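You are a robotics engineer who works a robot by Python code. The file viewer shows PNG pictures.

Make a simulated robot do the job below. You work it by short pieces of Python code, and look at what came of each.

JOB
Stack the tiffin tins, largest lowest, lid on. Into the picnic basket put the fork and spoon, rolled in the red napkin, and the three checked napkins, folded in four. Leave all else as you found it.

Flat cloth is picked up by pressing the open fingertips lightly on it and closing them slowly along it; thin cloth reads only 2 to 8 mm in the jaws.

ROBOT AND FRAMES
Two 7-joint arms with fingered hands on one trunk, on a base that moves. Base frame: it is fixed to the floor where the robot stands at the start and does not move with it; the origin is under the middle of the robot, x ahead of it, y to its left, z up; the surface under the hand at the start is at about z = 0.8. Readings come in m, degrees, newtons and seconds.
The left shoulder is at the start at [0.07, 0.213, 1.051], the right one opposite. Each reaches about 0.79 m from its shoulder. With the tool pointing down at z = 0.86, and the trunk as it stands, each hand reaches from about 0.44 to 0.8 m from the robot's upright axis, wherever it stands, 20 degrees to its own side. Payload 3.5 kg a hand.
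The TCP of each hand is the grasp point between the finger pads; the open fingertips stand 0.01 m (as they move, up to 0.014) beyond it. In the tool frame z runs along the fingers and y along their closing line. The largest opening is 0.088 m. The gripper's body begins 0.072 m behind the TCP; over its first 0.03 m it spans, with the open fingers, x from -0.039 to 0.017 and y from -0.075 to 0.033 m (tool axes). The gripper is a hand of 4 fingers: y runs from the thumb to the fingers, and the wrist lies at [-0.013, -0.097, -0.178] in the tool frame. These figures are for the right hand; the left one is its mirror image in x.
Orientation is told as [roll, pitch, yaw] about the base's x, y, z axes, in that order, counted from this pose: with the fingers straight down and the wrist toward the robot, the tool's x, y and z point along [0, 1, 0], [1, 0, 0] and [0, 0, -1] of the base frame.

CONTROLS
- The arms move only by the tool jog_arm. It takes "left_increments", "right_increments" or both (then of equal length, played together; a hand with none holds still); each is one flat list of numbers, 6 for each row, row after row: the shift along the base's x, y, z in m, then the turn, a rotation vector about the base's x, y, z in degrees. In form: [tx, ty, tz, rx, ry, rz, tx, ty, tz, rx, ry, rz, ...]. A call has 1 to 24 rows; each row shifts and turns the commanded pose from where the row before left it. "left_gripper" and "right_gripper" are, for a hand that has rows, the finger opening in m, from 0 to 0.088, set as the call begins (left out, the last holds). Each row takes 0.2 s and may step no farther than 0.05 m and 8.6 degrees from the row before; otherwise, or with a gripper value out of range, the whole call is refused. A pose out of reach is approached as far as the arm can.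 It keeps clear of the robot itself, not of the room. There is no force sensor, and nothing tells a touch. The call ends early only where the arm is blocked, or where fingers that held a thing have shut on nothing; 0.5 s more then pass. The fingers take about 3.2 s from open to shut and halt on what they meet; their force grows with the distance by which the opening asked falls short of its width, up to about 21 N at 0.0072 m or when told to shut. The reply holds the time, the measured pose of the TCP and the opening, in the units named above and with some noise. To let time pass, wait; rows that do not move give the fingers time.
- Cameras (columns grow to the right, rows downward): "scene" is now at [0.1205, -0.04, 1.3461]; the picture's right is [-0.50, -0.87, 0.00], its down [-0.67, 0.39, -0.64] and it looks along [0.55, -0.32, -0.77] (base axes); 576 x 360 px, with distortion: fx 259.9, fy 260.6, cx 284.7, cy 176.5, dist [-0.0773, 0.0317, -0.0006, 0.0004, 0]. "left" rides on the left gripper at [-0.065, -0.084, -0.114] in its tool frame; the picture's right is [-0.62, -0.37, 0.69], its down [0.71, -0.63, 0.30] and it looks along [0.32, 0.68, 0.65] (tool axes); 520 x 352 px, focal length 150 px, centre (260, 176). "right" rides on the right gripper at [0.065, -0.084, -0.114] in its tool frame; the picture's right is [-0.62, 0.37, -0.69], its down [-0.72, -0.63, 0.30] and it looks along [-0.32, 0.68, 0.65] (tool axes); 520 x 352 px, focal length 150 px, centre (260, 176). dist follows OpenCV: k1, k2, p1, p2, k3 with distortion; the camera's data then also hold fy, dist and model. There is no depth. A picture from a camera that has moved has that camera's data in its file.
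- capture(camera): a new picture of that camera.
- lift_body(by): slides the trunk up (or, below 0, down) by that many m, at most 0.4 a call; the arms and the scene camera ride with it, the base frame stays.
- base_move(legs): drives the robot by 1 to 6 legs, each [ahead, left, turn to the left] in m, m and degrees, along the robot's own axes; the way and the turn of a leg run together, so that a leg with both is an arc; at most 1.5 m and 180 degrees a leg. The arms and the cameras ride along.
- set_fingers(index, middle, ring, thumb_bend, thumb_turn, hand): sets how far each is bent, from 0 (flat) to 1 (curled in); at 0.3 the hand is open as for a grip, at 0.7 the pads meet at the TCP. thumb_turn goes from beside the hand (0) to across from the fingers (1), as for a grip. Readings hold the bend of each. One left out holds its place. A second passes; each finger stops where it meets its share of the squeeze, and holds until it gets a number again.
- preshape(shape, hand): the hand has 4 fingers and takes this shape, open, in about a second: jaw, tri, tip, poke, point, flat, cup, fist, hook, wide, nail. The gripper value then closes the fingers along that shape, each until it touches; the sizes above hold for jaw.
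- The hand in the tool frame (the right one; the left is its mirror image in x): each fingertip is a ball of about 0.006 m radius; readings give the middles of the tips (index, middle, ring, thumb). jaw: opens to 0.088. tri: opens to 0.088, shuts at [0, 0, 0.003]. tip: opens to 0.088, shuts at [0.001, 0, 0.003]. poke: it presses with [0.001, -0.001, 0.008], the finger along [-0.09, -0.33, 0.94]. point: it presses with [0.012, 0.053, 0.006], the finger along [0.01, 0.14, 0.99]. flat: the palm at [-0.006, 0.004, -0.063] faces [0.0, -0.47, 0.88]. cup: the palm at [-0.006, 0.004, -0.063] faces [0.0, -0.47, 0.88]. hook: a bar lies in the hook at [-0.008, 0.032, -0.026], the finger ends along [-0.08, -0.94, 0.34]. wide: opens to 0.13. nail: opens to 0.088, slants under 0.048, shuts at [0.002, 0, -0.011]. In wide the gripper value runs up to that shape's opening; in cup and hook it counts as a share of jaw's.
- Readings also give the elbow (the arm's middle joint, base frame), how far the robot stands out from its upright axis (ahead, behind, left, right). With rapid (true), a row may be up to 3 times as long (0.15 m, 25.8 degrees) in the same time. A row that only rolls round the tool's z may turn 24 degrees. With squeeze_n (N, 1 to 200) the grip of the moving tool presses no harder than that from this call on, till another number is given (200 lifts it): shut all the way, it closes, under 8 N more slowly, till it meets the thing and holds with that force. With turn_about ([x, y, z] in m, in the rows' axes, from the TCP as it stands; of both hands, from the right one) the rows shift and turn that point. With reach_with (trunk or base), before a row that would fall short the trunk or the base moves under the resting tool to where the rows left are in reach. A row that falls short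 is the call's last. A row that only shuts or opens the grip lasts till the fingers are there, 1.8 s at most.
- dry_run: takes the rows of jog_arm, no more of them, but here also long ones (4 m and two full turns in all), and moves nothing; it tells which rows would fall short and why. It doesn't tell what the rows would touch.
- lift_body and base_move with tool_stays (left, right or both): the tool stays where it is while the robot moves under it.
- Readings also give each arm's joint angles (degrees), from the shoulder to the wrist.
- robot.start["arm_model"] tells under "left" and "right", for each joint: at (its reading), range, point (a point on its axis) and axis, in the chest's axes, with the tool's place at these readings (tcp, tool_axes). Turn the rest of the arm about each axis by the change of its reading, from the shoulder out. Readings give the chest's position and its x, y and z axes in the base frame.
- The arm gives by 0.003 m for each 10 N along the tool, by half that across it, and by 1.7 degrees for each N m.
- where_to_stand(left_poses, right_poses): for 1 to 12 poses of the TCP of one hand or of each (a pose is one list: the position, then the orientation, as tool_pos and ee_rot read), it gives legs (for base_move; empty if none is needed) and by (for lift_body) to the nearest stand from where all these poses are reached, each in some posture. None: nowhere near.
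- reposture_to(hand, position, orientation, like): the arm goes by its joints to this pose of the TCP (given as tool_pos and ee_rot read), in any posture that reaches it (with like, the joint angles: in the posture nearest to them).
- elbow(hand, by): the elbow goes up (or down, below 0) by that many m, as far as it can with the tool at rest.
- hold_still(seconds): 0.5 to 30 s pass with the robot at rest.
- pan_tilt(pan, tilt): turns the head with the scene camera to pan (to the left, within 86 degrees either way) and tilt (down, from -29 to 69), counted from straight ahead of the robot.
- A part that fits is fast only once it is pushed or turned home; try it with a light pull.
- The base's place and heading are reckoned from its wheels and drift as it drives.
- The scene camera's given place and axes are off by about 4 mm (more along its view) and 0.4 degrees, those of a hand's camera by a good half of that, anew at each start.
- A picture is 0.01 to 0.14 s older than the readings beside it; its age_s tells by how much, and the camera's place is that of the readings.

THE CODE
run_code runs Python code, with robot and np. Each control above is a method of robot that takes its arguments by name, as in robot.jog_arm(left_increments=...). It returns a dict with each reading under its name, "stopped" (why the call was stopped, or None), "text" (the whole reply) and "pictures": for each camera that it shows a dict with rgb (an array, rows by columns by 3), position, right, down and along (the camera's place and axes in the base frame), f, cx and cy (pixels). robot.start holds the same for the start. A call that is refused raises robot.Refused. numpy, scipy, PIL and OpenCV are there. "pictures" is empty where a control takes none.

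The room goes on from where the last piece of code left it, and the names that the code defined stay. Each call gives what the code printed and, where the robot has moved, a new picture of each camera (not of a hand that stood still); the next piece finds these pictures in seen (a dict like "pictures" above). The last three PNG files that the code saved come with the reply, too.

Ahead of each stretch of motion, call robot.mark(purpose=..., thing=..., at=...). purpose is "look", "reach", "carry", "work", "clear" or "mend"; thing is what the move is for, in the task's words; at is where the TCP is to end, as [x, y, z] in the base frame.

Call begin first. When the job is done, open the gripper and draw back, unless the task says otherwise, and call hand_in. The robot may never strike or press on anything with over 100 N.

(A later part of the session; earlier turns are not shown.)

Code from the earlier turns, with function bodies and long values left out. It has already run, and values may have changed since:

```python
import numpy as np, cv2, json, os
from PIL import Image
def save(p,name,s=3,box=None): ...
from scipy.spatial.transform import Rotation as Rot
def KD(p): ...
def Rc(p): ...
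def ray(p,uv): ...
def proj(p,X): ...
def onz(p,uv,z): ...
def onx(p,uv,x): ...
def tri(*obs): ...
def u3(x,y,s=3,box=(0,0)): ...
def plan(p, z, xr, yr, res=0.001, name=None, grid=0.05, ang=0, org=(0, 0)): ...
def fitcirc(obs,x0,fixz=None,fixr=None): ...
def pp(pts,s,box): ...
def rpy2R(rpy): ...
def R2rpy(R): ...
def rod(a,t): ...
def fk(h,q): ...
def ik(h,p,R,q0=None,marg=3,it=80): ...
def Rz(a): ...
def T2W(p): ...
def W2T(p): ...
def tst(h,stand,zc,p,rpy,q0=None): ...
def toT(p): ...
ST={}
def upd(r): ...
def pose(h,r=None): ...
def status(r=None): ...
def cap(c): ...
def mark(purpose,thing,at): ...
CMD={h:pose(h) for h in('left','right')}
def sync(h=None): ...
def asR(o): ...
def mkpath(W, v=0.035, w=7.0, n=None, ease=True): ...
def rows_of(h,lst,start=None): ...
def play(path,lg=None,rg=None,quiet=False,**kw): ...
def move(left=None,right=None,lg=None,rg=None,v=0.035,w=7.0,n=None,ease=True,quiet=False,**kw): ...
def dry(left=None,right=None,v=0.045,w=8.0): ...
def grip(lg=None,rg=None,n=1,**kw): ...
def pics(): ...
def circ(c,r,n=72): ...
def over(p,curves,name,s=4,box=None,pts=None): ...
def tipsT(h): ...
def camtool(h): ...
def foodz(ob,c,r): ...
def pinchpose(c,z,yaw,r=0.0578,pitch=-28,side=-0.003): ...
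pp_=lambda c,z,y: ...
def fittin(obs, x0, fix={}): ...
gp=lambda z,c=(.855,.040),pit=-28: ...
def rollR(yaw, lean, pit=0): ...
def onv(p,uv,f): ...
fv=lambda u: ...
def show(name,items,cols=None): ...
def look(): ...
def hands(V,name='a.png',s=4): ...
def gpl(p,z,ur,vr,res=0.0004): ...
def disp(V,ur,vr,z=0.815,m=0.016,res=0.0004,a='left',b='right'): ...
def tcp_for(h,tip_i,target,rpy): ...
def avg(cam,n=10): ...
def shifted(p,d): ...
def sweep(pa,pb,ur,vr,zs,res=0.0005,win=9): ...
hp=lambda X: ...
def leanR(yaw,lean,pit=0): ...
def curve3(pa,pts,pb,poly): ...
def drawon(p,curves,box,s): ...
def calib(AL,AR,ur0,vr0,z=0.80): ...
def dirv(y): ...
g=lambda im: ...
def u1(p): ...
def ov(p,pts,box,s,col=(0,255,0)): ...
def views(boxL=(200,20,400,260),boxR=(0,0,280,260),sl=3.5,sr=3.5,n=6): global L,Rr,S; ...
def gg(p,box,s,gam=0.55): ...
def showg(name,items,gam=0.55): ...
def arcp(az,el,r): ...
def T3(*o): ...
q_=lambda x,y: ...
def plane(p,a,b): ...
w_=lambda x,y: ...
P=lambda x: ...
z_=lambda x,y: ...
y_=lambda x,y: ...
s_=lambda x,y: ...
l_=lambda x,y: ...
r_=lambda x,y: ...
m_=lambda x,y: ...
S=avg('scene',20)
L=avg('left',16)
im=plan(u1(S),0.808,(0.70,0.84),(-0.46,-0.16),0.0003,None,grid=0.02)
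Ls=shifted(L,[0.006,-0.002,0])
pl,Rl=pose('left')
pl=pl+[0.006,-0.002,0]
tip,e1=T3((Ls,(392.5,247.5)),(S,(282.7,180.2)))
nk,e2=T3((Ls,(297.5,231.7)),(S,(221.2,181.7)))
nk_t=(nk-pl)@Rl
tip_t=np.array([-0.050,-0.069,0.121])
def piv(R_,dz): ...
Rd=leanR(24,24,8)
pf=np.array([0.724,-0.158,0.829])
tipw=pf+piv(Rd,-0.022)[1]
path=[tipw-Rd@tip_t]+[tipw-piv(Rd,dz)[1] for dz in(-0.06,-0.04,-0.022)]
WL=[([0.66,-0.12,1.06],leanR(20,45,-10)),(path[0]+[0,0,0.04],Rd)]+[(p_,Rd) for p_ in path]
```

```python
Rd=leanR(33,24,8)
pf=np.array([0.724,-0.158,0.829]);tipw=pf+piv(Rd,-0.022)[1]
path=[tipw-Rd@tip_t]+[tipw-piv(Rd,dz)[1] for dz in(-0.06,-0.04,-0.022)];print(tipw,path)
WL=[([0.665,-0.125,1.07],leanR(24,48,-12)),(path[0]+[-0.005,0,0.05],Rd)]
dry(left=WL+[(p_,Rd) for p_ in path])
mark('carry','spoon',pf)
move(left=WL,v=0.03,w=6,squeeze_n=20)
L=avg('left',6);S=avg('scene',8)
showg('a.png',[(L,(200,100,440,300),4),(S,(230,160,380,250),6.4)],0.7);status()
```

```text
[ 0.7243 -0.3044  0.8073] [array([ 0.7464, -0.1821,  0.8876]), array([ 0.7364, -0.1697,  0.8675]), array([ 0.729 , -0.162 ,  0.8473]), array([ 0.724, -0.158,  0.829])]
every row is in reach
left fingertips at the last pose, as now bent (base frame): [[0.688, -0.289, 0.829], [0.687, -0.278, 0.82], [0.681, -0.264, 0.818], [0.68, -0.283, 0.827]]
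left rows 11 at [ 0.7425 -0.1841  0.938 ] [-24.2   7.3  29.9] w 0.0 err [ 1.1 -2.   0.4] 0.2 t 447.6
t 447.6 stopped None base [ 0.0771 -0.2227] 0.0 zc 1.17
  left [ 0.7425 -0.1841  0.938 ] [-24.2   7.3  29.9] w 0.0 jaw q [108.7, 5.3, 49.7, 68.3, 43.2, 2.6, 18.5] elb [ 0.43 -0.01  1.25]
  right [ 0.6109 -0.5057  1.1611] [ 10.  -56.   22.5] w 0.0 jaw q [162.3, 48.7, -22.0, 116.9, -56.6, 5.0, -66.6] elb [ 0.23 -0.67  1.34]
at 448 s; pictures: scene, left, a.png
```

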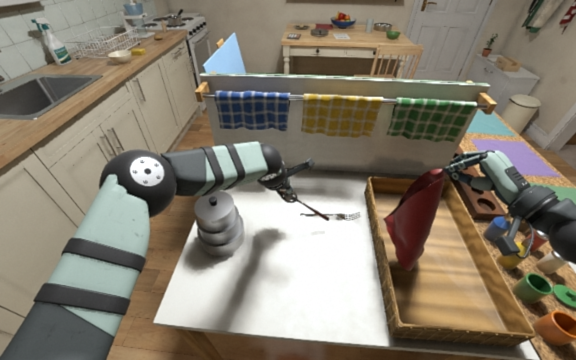

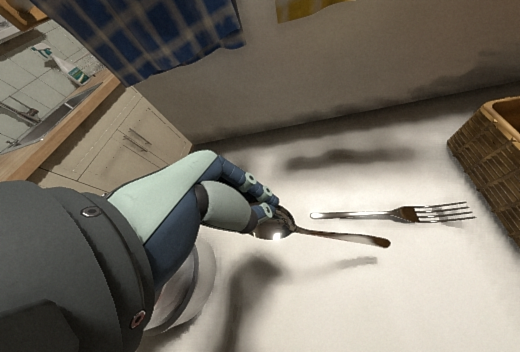

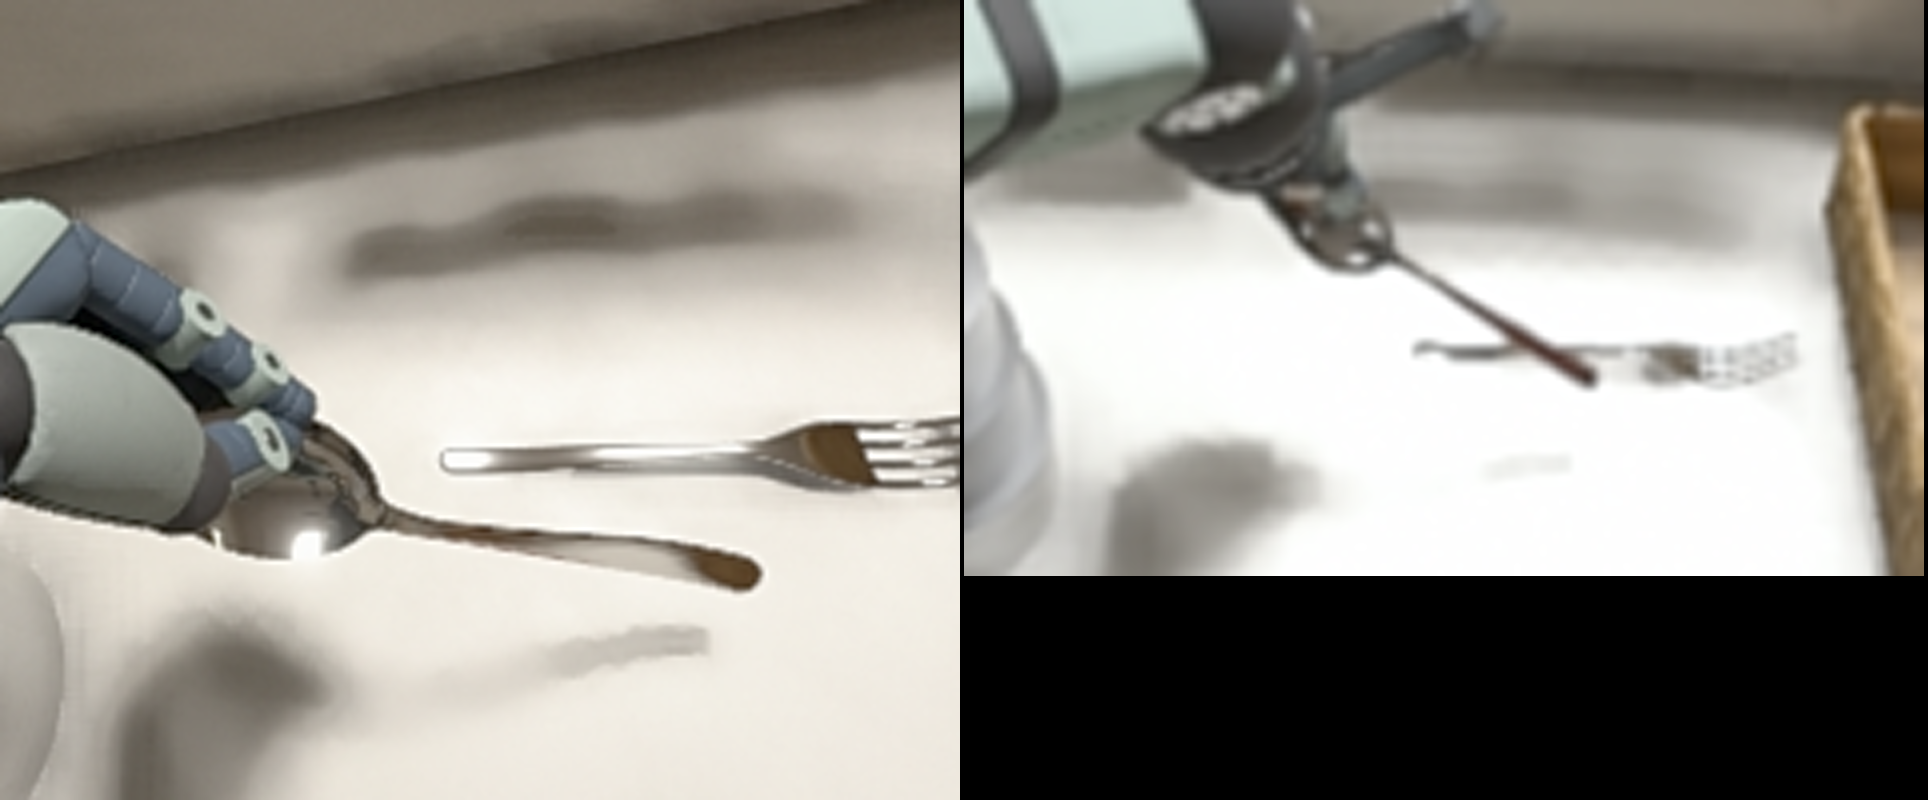

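```python
Ls=shifted(L,[0.008,-0.002,0]);pl,Rl=pose('left')
tip,e1=T3((Ls,(200+762/4,100+575/4)),(S,(230+(1597-964)/6.4,160+380/6.4)));tip=tip-[0.008,-0.002,0];print(tip,e1,(tip-pl)@Rl)
tip_t=(tip-pl)@Rl
tipw=pf+piv(Rd,-0.023)[1]
path=[tipw-Rd@tip_t]+[tipw-piv(Rd,dz)[1] for dz in(-0.06,-0.04,-0.023)];print(tipw,path)
```

```text
[ 0.719  -0.3071  0.8465] [0.0014, 0.0014] [-0.0451 -0.0694  0.1311]
[ 0.7276 -0.3113  0.8061] [array([ 0.7515, -0.1884,  0.8976]), array([ 0.7355, -0.1686,  0.8662]), array([ 0.7286, -0.1615,  0.8462]), array([ 0.724, -0.158,  0.829])]
at 448 s; pictures: none, as the robot has not moved
```

```python
mark('carry','spoon',pf)
move(left=[(p_,Rd) for p_ in path],v=0.016,squeeze_n=10)
L=avg('left',6);S=avg('scene',8)
showg('a.png',[(L,(200,100,460,300),4),(S,(230,160,380,250),6)],0.7);print(ST['left_fingertips'])
```

```text
left rows 9 at [ 0.7257 -0.1597  0.8302] [-24.2   7.3  29.7] w 0.0 err [ 1.7 -1.7  1.2] 0.0 t 450.7
[[-0.0052, 0.0009, 0.003], [0.0121, 0.0024, 0.0049], [0.0243, 0.0028, 0.0019], [0.0028, -0.0078, 0.0014]]
at 451 s; pictures: scene, left, a.png
```

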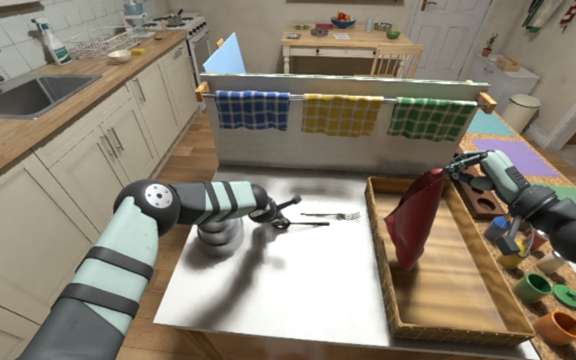

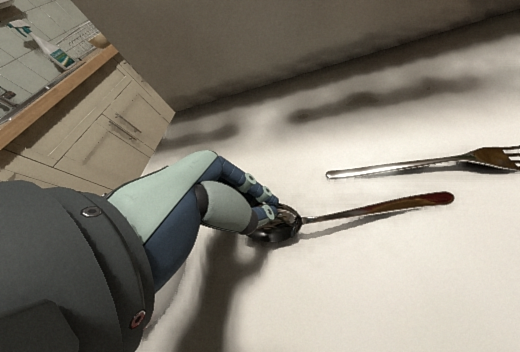

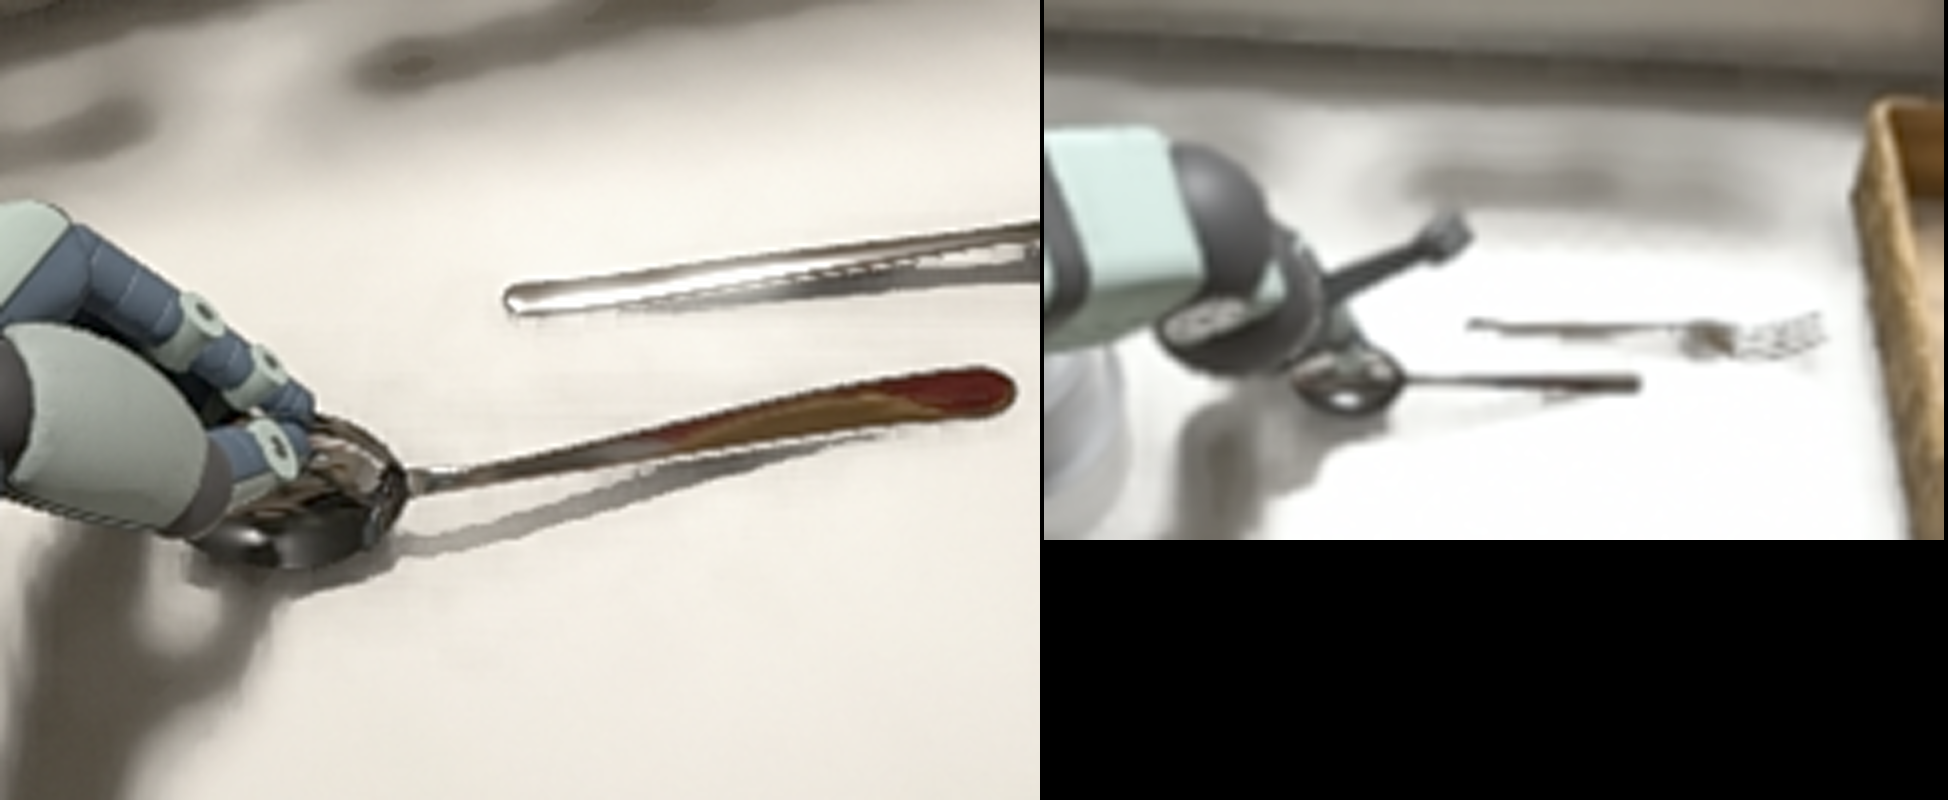

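```python
mark('clear','spoon',[0.66,-0.17,0.98])
grip(lg=0.022,squeeze_n=10)
pl=CMD['left'][0]
WL=[(pl+[0.006,0.002,0.035],Rd),([0.69,-0.165,0.93],leanR(15,30,-5)),([0.64,-0.17,0.99],leanR(0,42,-12))]
WR=[([0.612,-0.49,1.18],[10,-56,22]),([0.615,-0.43,1.19],[10,-57,22]),([0.62,-0.35,1.19],[10,-58,22])]
dry(left=WL,right=WR)
move(left=WL,right=WR,v=0.022,w=6,squeeze_n=10)
upd(robot.hold_still(seconds=1.0))
L=avg('left',6);S=avg('scene',8);Rr=avg('right',4)
showg('a.png',[(L,(200,0,520,300),3),(S,(250,120,420,270),6)],0.6);status()
```

```text
left rows 1 at [ 0.7258 -0.1592  0.8297] [-24.    7.2  29.8] w 0.0231 err [ 1.8 -1.2  0.7] 0.2 t 452.4
every row is in reach
left fingertips at the last pose, as now bent (base frame): [[0.617, -0.288, 0.994], [0.62, -0.277, 0.985], [0.621, -0.266, 0.978], [0.584, -0.283, 0.987]]
right fingertips at the last pose, as now bent (base frame): [[0.548, -0.449, 1.19], [0.555, -0.462, 1.187], [0.556, -0.476, 1.187], [0.55, -0.455, 1.186]]
left rows 10 at [ 0.6418 -0.1704  0.9909] [-42.6  -8.6   8.2] w 0.0227 err [ 1.8 -0.4  0.9] 0.3 t 455.2
right rows 10 at [ 0.6208 -0.35    1.1909] [  9.8 -57.9  22.3] w 0.0 err [0.8 0.  0.9] 0.2 t 455.2
t 456.2 stopped None base [ 0.0771 -0.2227] 0.0 zc 1.1701
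  left [ 0.6423 -0.171   0.9905] [-42.5  -8.6   8.2] w 0.0227 jaw q [118.9, 34.7, 41.2, 113.8, 4.6, 29.5, -7.1] elb [0.38 0.14 1.27]
  right [ 0.6209 -0.3503  1.1909] [  9.9 -57.9  22.3] w 0.0 jaw q [152.9, 31.5, 1.2, 127.5, -53.0, 34.1, -65.1] elb [ 0.29 -0.59  1.38]
at 456 s; pictures: scene, right, left, a.png
```

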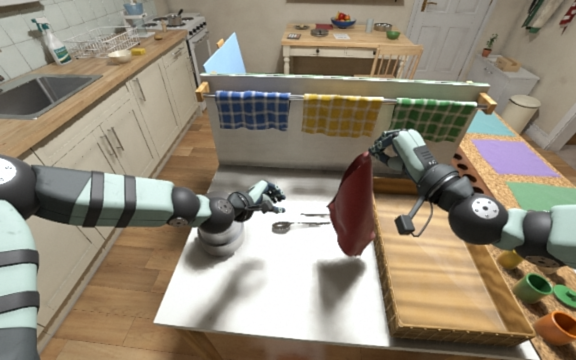

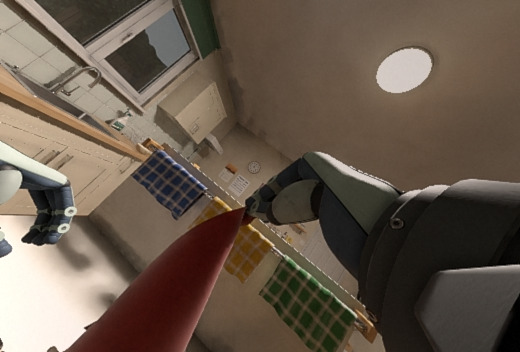

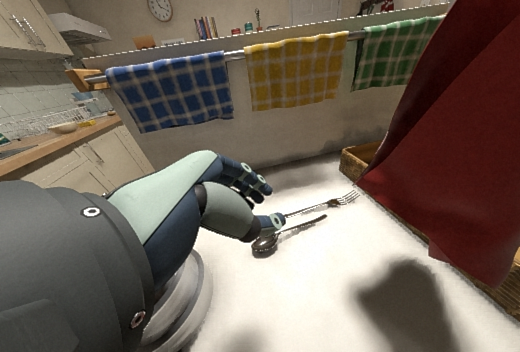

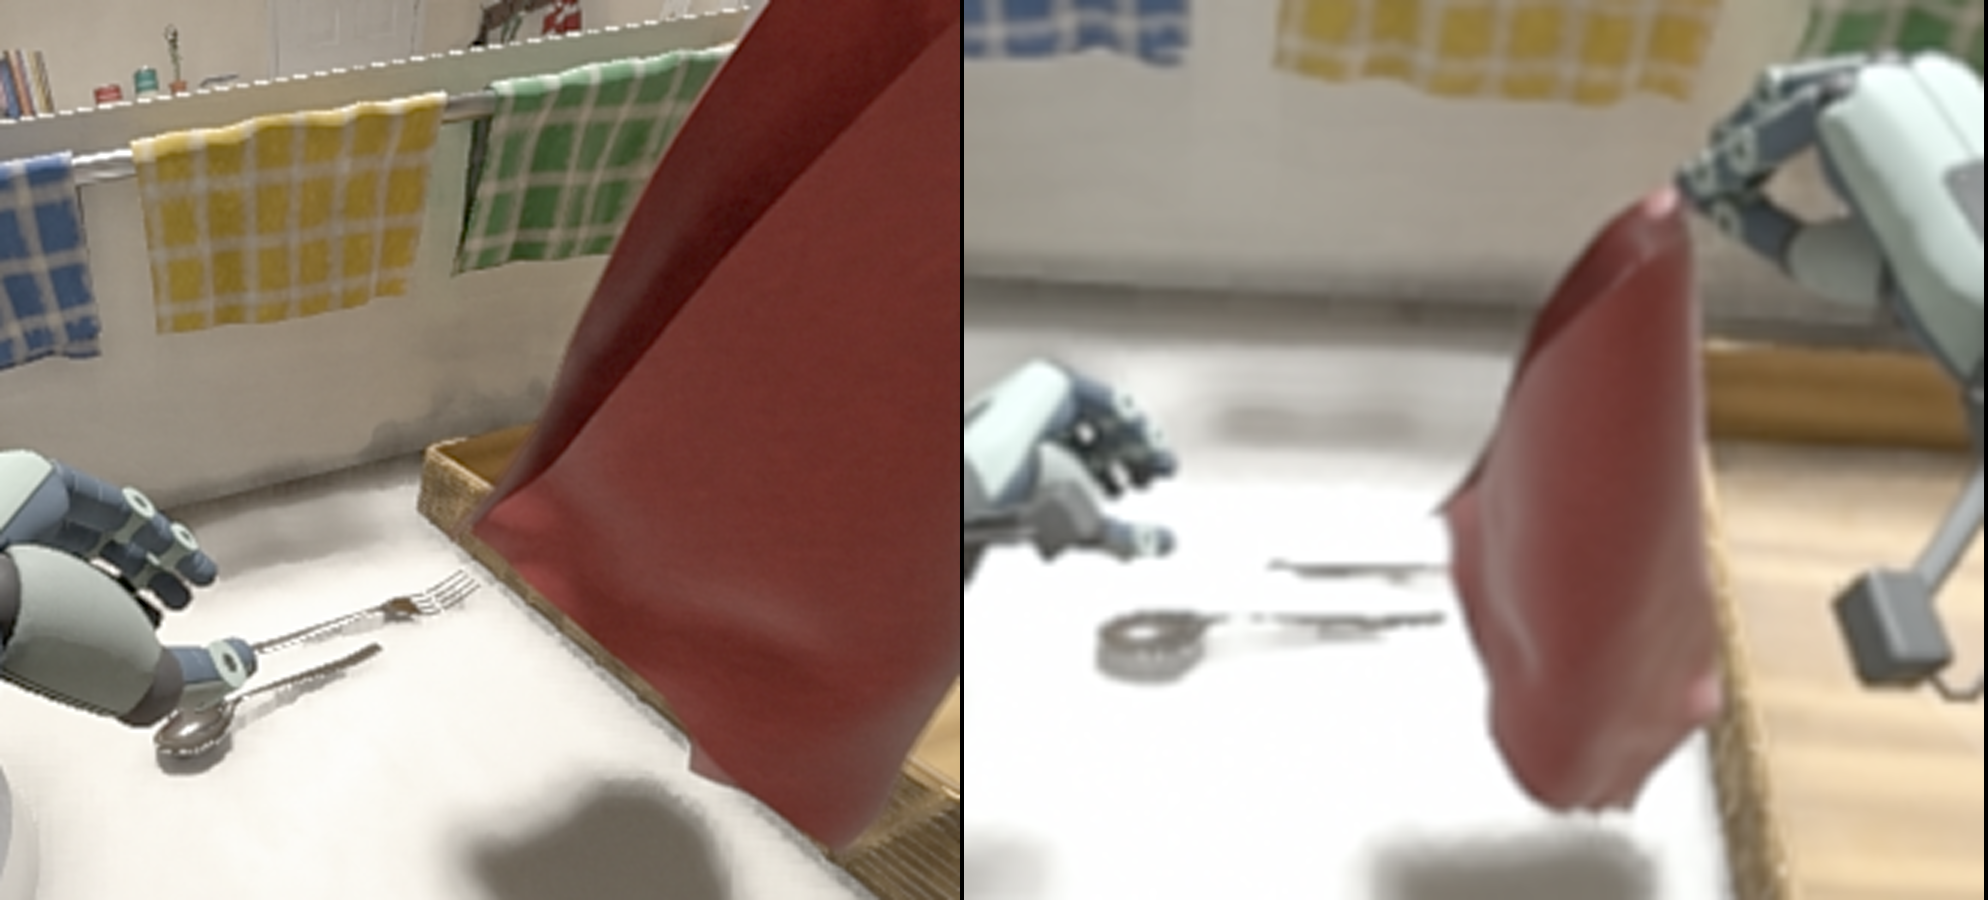

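```python
status()
S=avg('scene',4); L=avg('left',4); Rr=avg('right',4)
```

```text
t 456.2 stopped None base [ 0.0771 -0.2227] 0.0 zc 1.1701
  left [ 0.6423 -0.171   0.9905] [-42.5  -8.6   8.2] w 0.0227 jaw q [118.9, 34.7, 41.2, 113.8, 4.6, 29.5, -7.1] elb [0.38 0.14 1.27]
  right [ 0.6209 -0.3503  1.1909] [  9.9 -57.9  22.3] w 0.0 jaw q [152.9, 31.5, 1.2, 127.5, -53.0, 34.1, -65.1] elb [ 0.29 -0.59  1.38]
at 460 s; pictures: none, as the robot has not moved
```

```python
showg('a.png',[(S,None,3)],0.7)
showg('b.png',[(L,None,3)],0.6)
showg('c.png',[(Rr,None,3)],0.6)
```

```text
at 460 s; pictures: a.png, b.png, c.png
```

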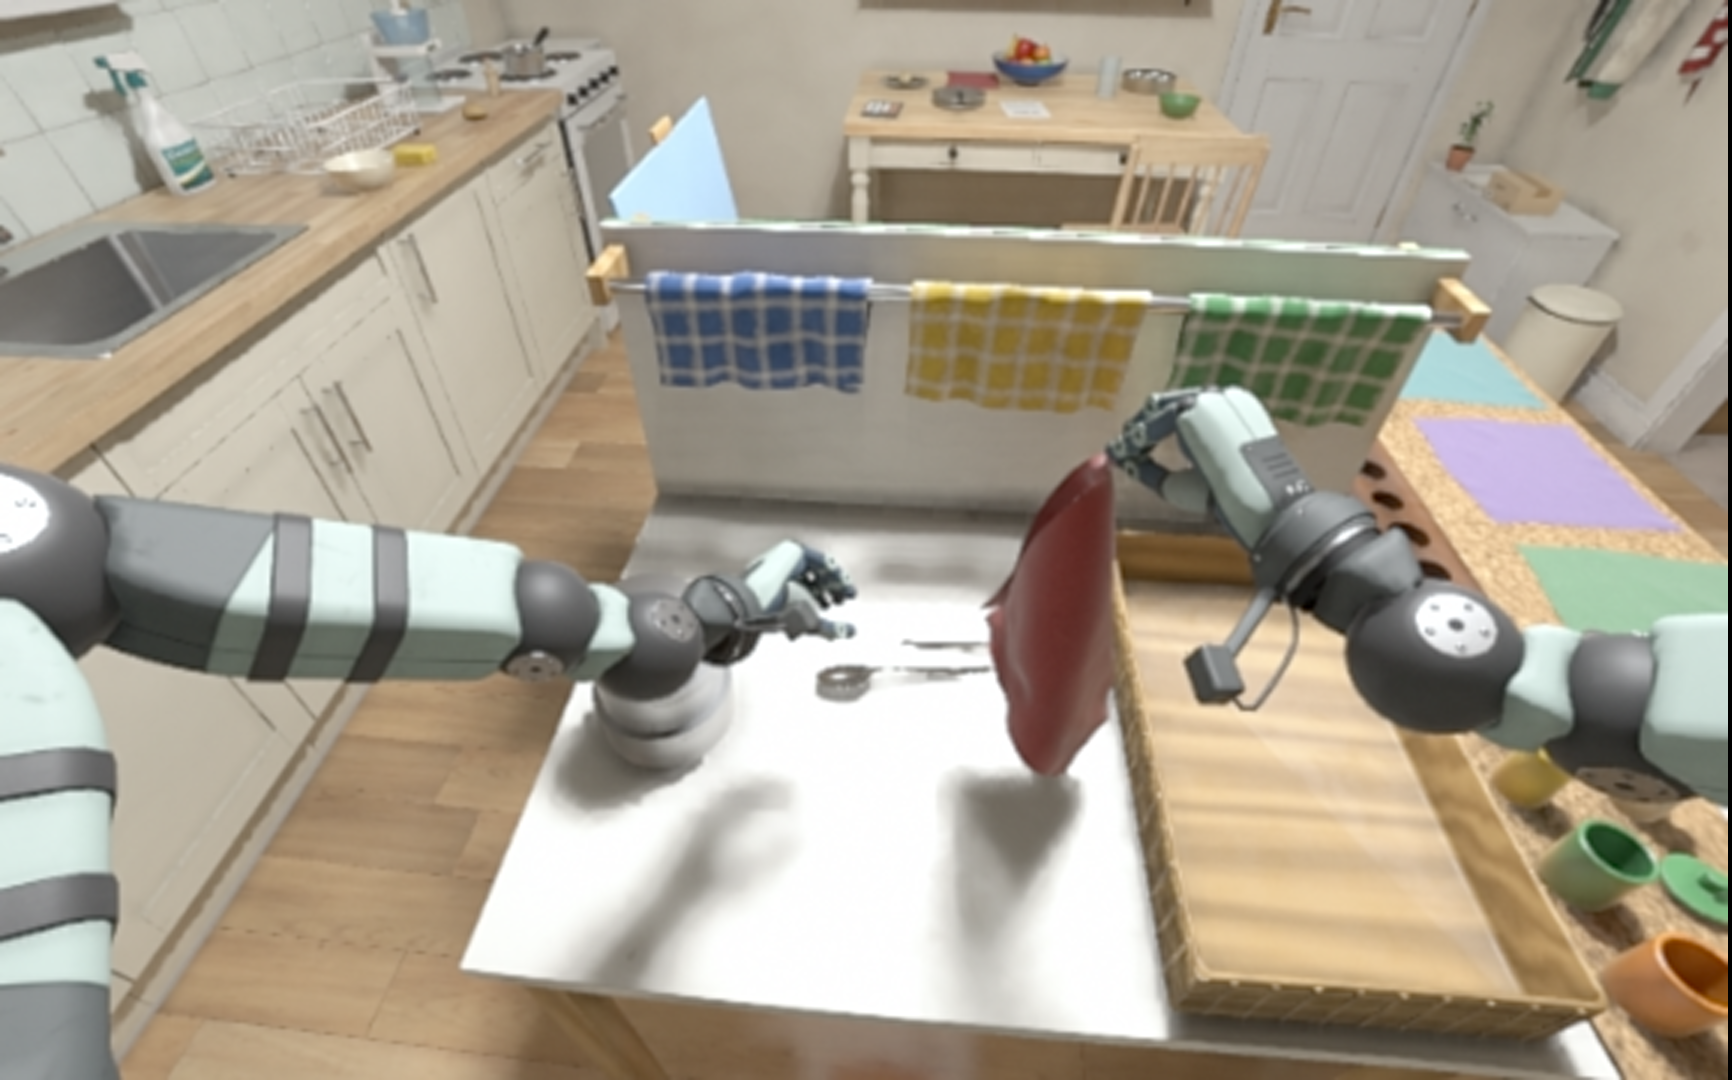

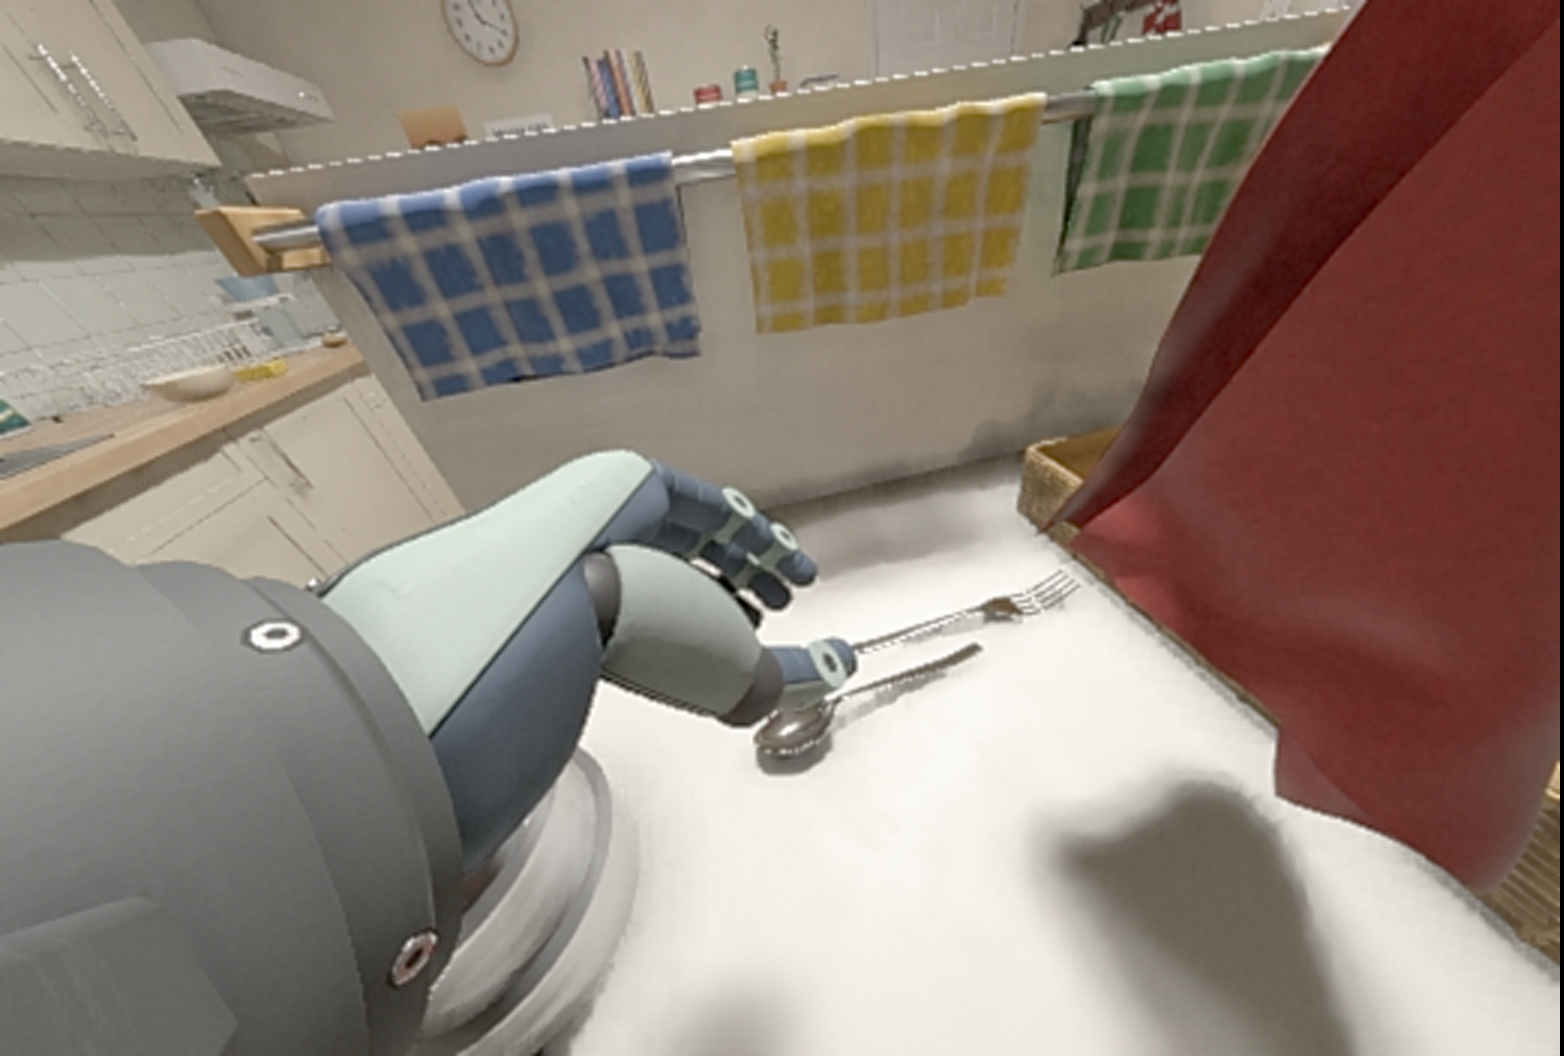

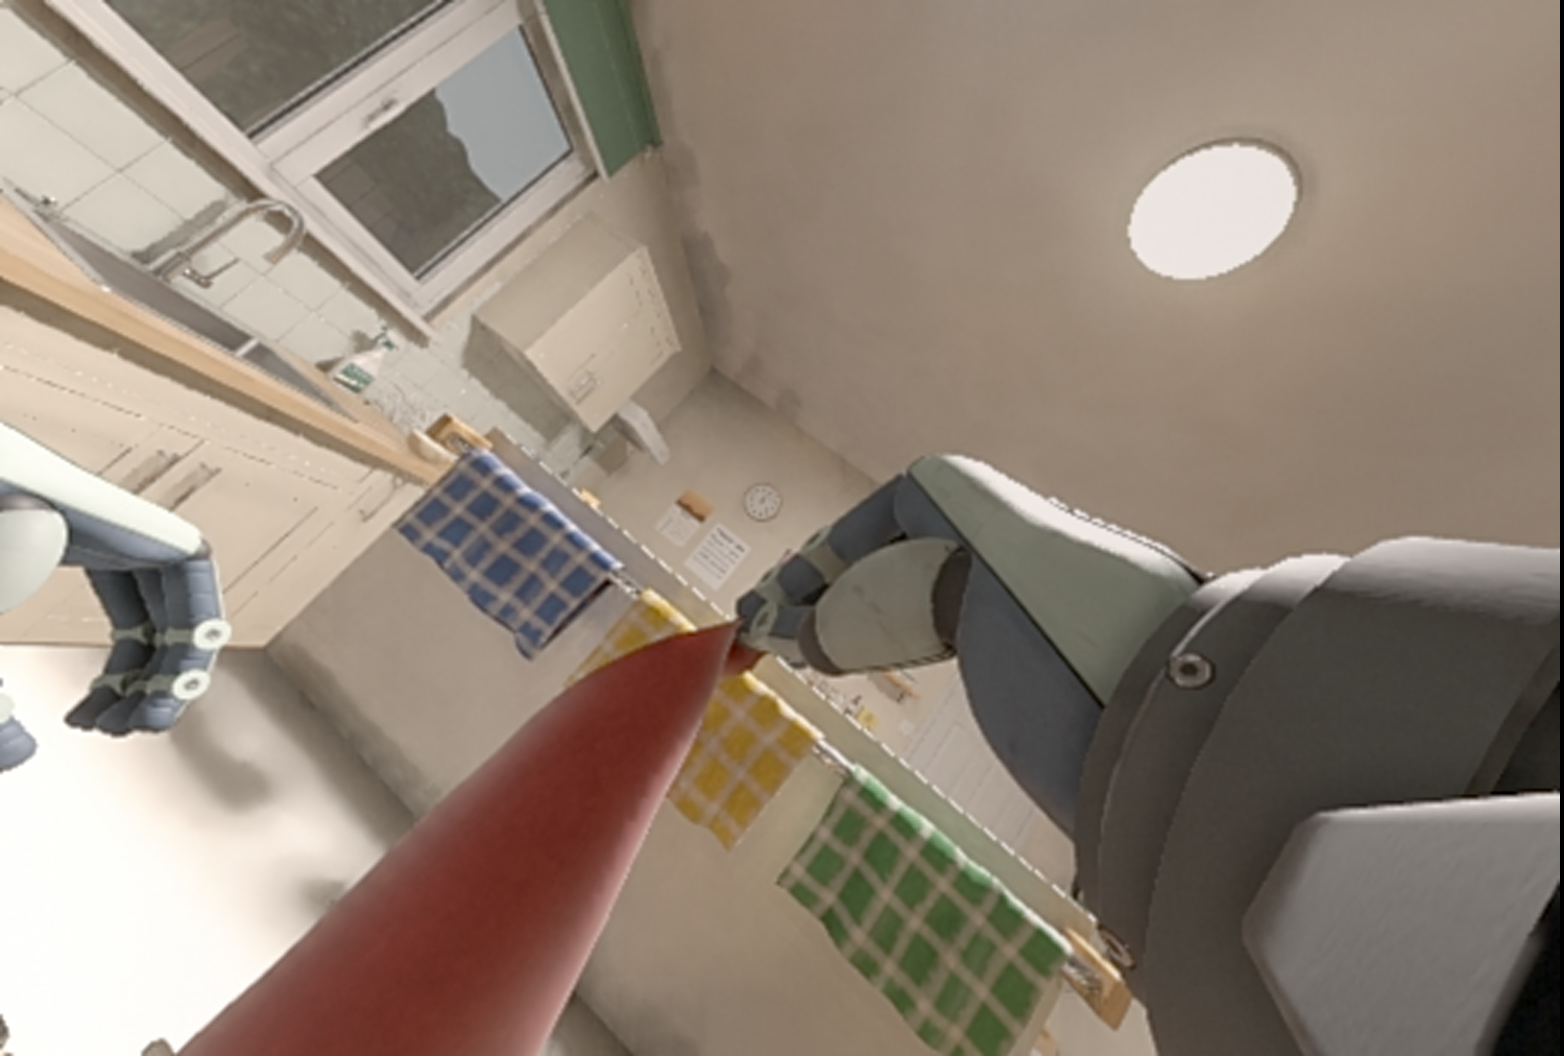

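```python
showg('a.png',[(S,(315,140,385,270),10),(L,(330,100,460,300),7)],0.55)
showg('b.png',[(S,(320,185,350,225),24),(L,(335,145,405,215),14)],0.55)
```

```text
at 460 s; pictures: a.png, b.png
```

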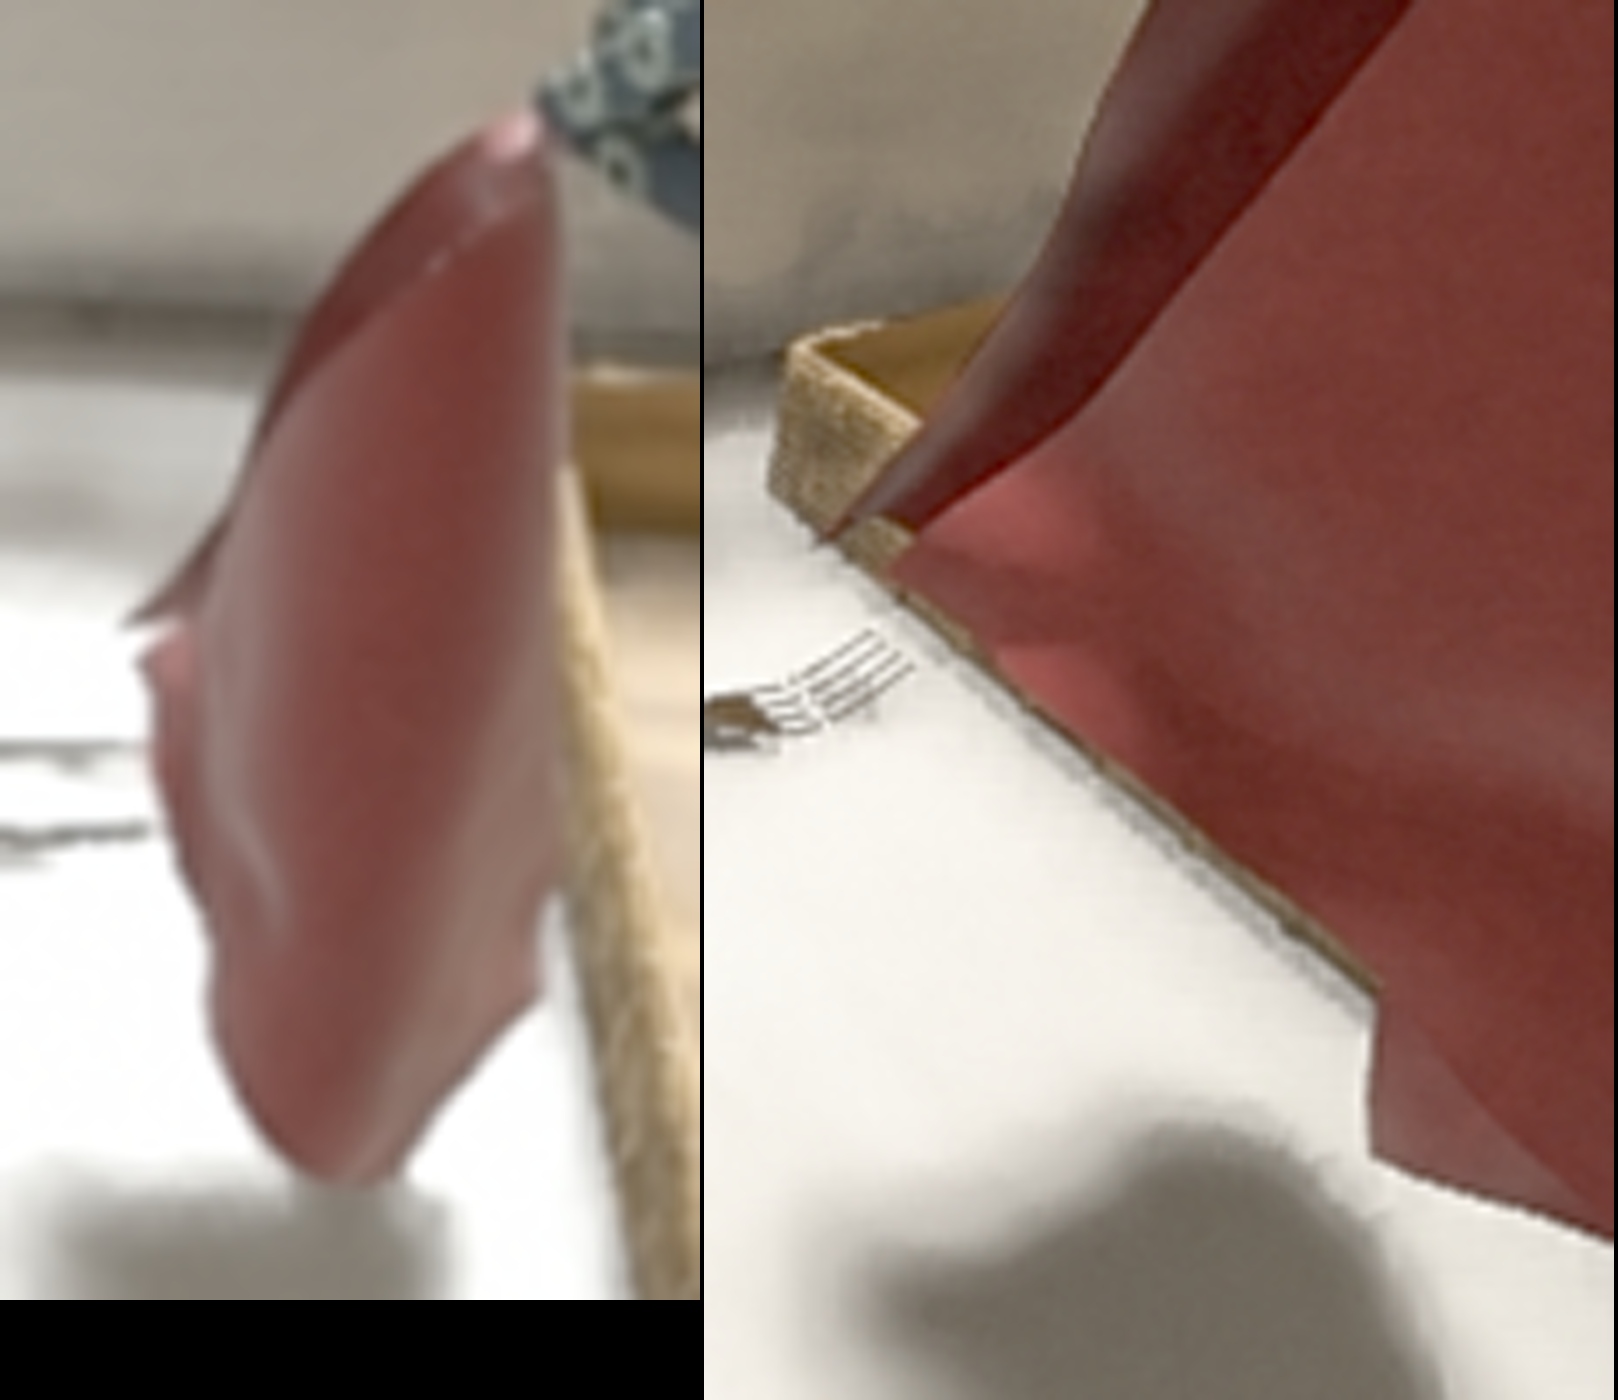

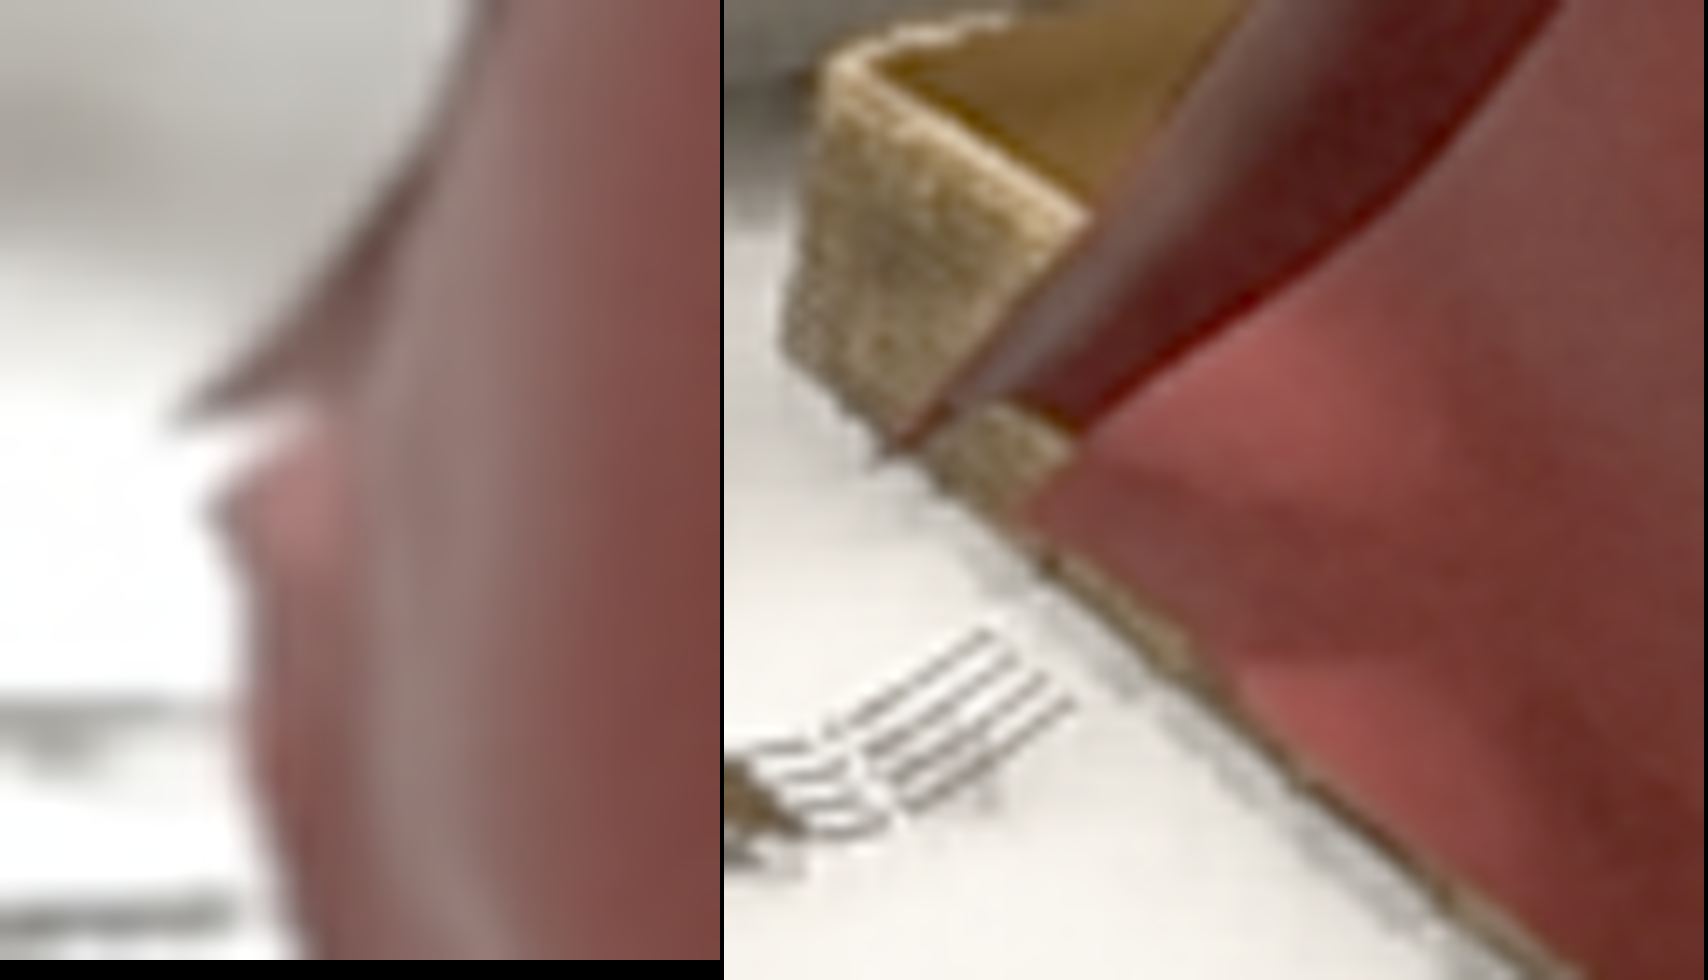

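```python
A=T3((S,(326.9,202.7)),(L,(345.4,178.2)));B=T3((S,(328.3,206)),(L,(356.5,182.1)))
print(A,B)
print(np.linalg.norm(A[0]-pose('right')[0]),np.linalg.norm(B[0]-pose('right')[0]))
print('near hem up')
curve3(L,[(360,176),(372,168),(385,158),(400,138),(420,113)],S,[(328.3,205.5),(330,203),(333.5,201),(336,193),(339,186),(344,178),(352,171),(360,165),(367,160)])
print('far hem up')
curve3(L,[(351,169),(362,157),(377,137),(385,117),(393,100)],S,[(326.5,202),(331,199),(336,192),(340,183),(344,173),(352,162),(360,155),(367,151)])
print('near hem down')
curve3(L,[(362,187),(371,193),(385,206),(400,220),(425,241)],S,[(328.3,206),(329.5,210),(330,218),(333,227),(335.5,235),(335.5,243),(340,254),(347,259)])
print(L['position'],S['position'])
print(tipsT('left'))
```

```text
(array([ 0.6783, -0.2863,  0.9671]), [0.0044, 0.0044]) (array([ 0.6619, -0.2885,  0.9725]), [0.0047, 0.0047])
0.23969992229955586 0.23060974619088315
near hem up
(360, 176) (array([ 0.6573, -0.2888,  0.9815]), [0.0022, 0.0022])
(372, 168) (array([ 0.6426, -0.2861,  1.0009]), [0.0002, 0.0002])
(385, 158) (array([ 0.6342, -0.2868,  1.017 ]), [0.0, 0.0])
(400, 138) (array([ 0.6356, -0.296 ,  1.0345]), [0.0003, 0.0003])
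(420, 113) (array([ 0.6295, -0.2962,  1.0569]), [0.0004, 0.0004])
far hem up
(351, 169) (array([ 0.6672, -0.2842,  0.9852]), [0.0009, 0.0009])
(362, 157) (array([ 0.6636, -0.2922,  1.0011]), [0.0, 0.0])
(377, 137) (array([ 0.6603, -0.2998,  1.0253]), [0.0002, 0.0002])
(385, 117) (array([ 0.6627, -0.3047,  1.0439]), [0.0002, 0.0002])
(393, 100) (array([ 0.6634, -0.3077,  1.0589]), [0.0001, 0.0001])
near hem down
(362, 187) (array([ 0.653 , -0.2943,  0.9628]), [0.0001, 0.0001])
(371, 193) (array([ 0.6396, -0.294 ,  0.9647]), [0.0001, 0.0001])
(385, 206) (array([ 0.623 , -0.2987,  0.9581]), [0.0002, 0.0002])
(400, 220) (array([ 0.6077, -0.3052,  0.9491]), [0.0001, 0.0001])
(425, 241) (array([ 0.584 , -0.3074,  0.9469]), [0.0003, 0.0003])
[ 0.5371 -0.157   1.1035] [ 0.2157 -0.2163  1.4774]
[[ 0.6588 -0.1736  0.9948]
 [ 0.6604 -0.163   0.9844]
 [ 0.6588 -0.1516  0.9778]
 [ 0.6251 -0.175   0.9855]]
at 460 s; pictures: none, as the robot has not moved
```

```python
def Rzy(z,y):
    z=np.array(z,float);z/=np.linalg.norm(z);y=np.array(y,float);y-=z*(y@z);y/=np.linalg.norm(y);return np.stack([np.cross(y,z),y,z],1)
S0,L0=S,L
Sx=shifted(S,np.array([-0.008,0.002,0]))
print(T3((Sx,(326.9,202.7)),(L,(345.4,178.2))),T3((Sx,(328.3,206)),(L,(356.5,182.1))))
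RA=Rzy((0.25,-0.80,-0.53),(0.88,0.03,0.42));print(R2rpy(RA))
pA=np.array([0.672,-0.288,0.972])
pre=pA-0.05*RA[:,2]
print(pre)
dry(left=[(pre,RA),(pA,RA)])
```

```text
(array([ 0.6739, -0.2843,  0.9675]), [0.0015, 0.0015]) (array([ 0.6581, -0.2868,  0.9723]), [0.0017, 0.0017])
[-54.0047 -24.5815   0.5402]
[ 0.6594 -0.2477  0.9987]
every row is in reach
left fingertips at the last pose, as now bent (base frame): [[0.624, -0.411, 0.981], [0.631, -0.404, 0.971], [0.637, -0.394, 0.963], [0.596, -0.403, 0.964]]
at 461 s; pictures: scene
```

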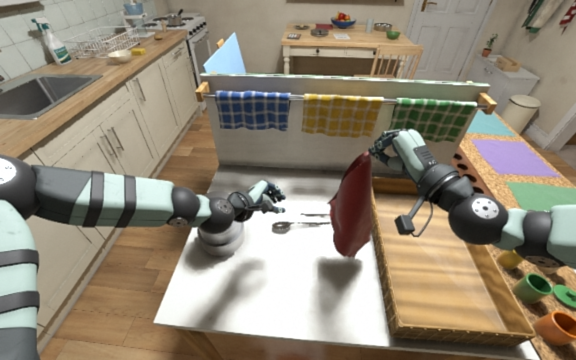

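```python
pA=np.array([0.672,-0.288,0.970]);pre=pA-0.05*RA[:,2]
mark('reach','red napkin corner',pA)
move(left=[(pre,RA)],lg=0.022)
S=avg('scene',4);L=avg('left',4)
showg('a.png',[(S,(290,170,360,240),10),(L,(220,140,380,280),6)],0.55)
print(tipsT('left'))
```

```text
left rows 5 at [ 0.661  -0.2495  0.9976] [-53.9 -24.7   0.6] w 0.0227 err [ 1.6 -1.8  0.9] 0.2 t 462.2
[[ 0.6748 -0.2538  1.007 ]
 [ 0.6813 -0.2458  0.9963]
 [ 0.684  -0.2358  0.988 ]
 [ 0.6453 -0.2516  0.9883]]
at 462 s; pictures: scene, left, a.png
```

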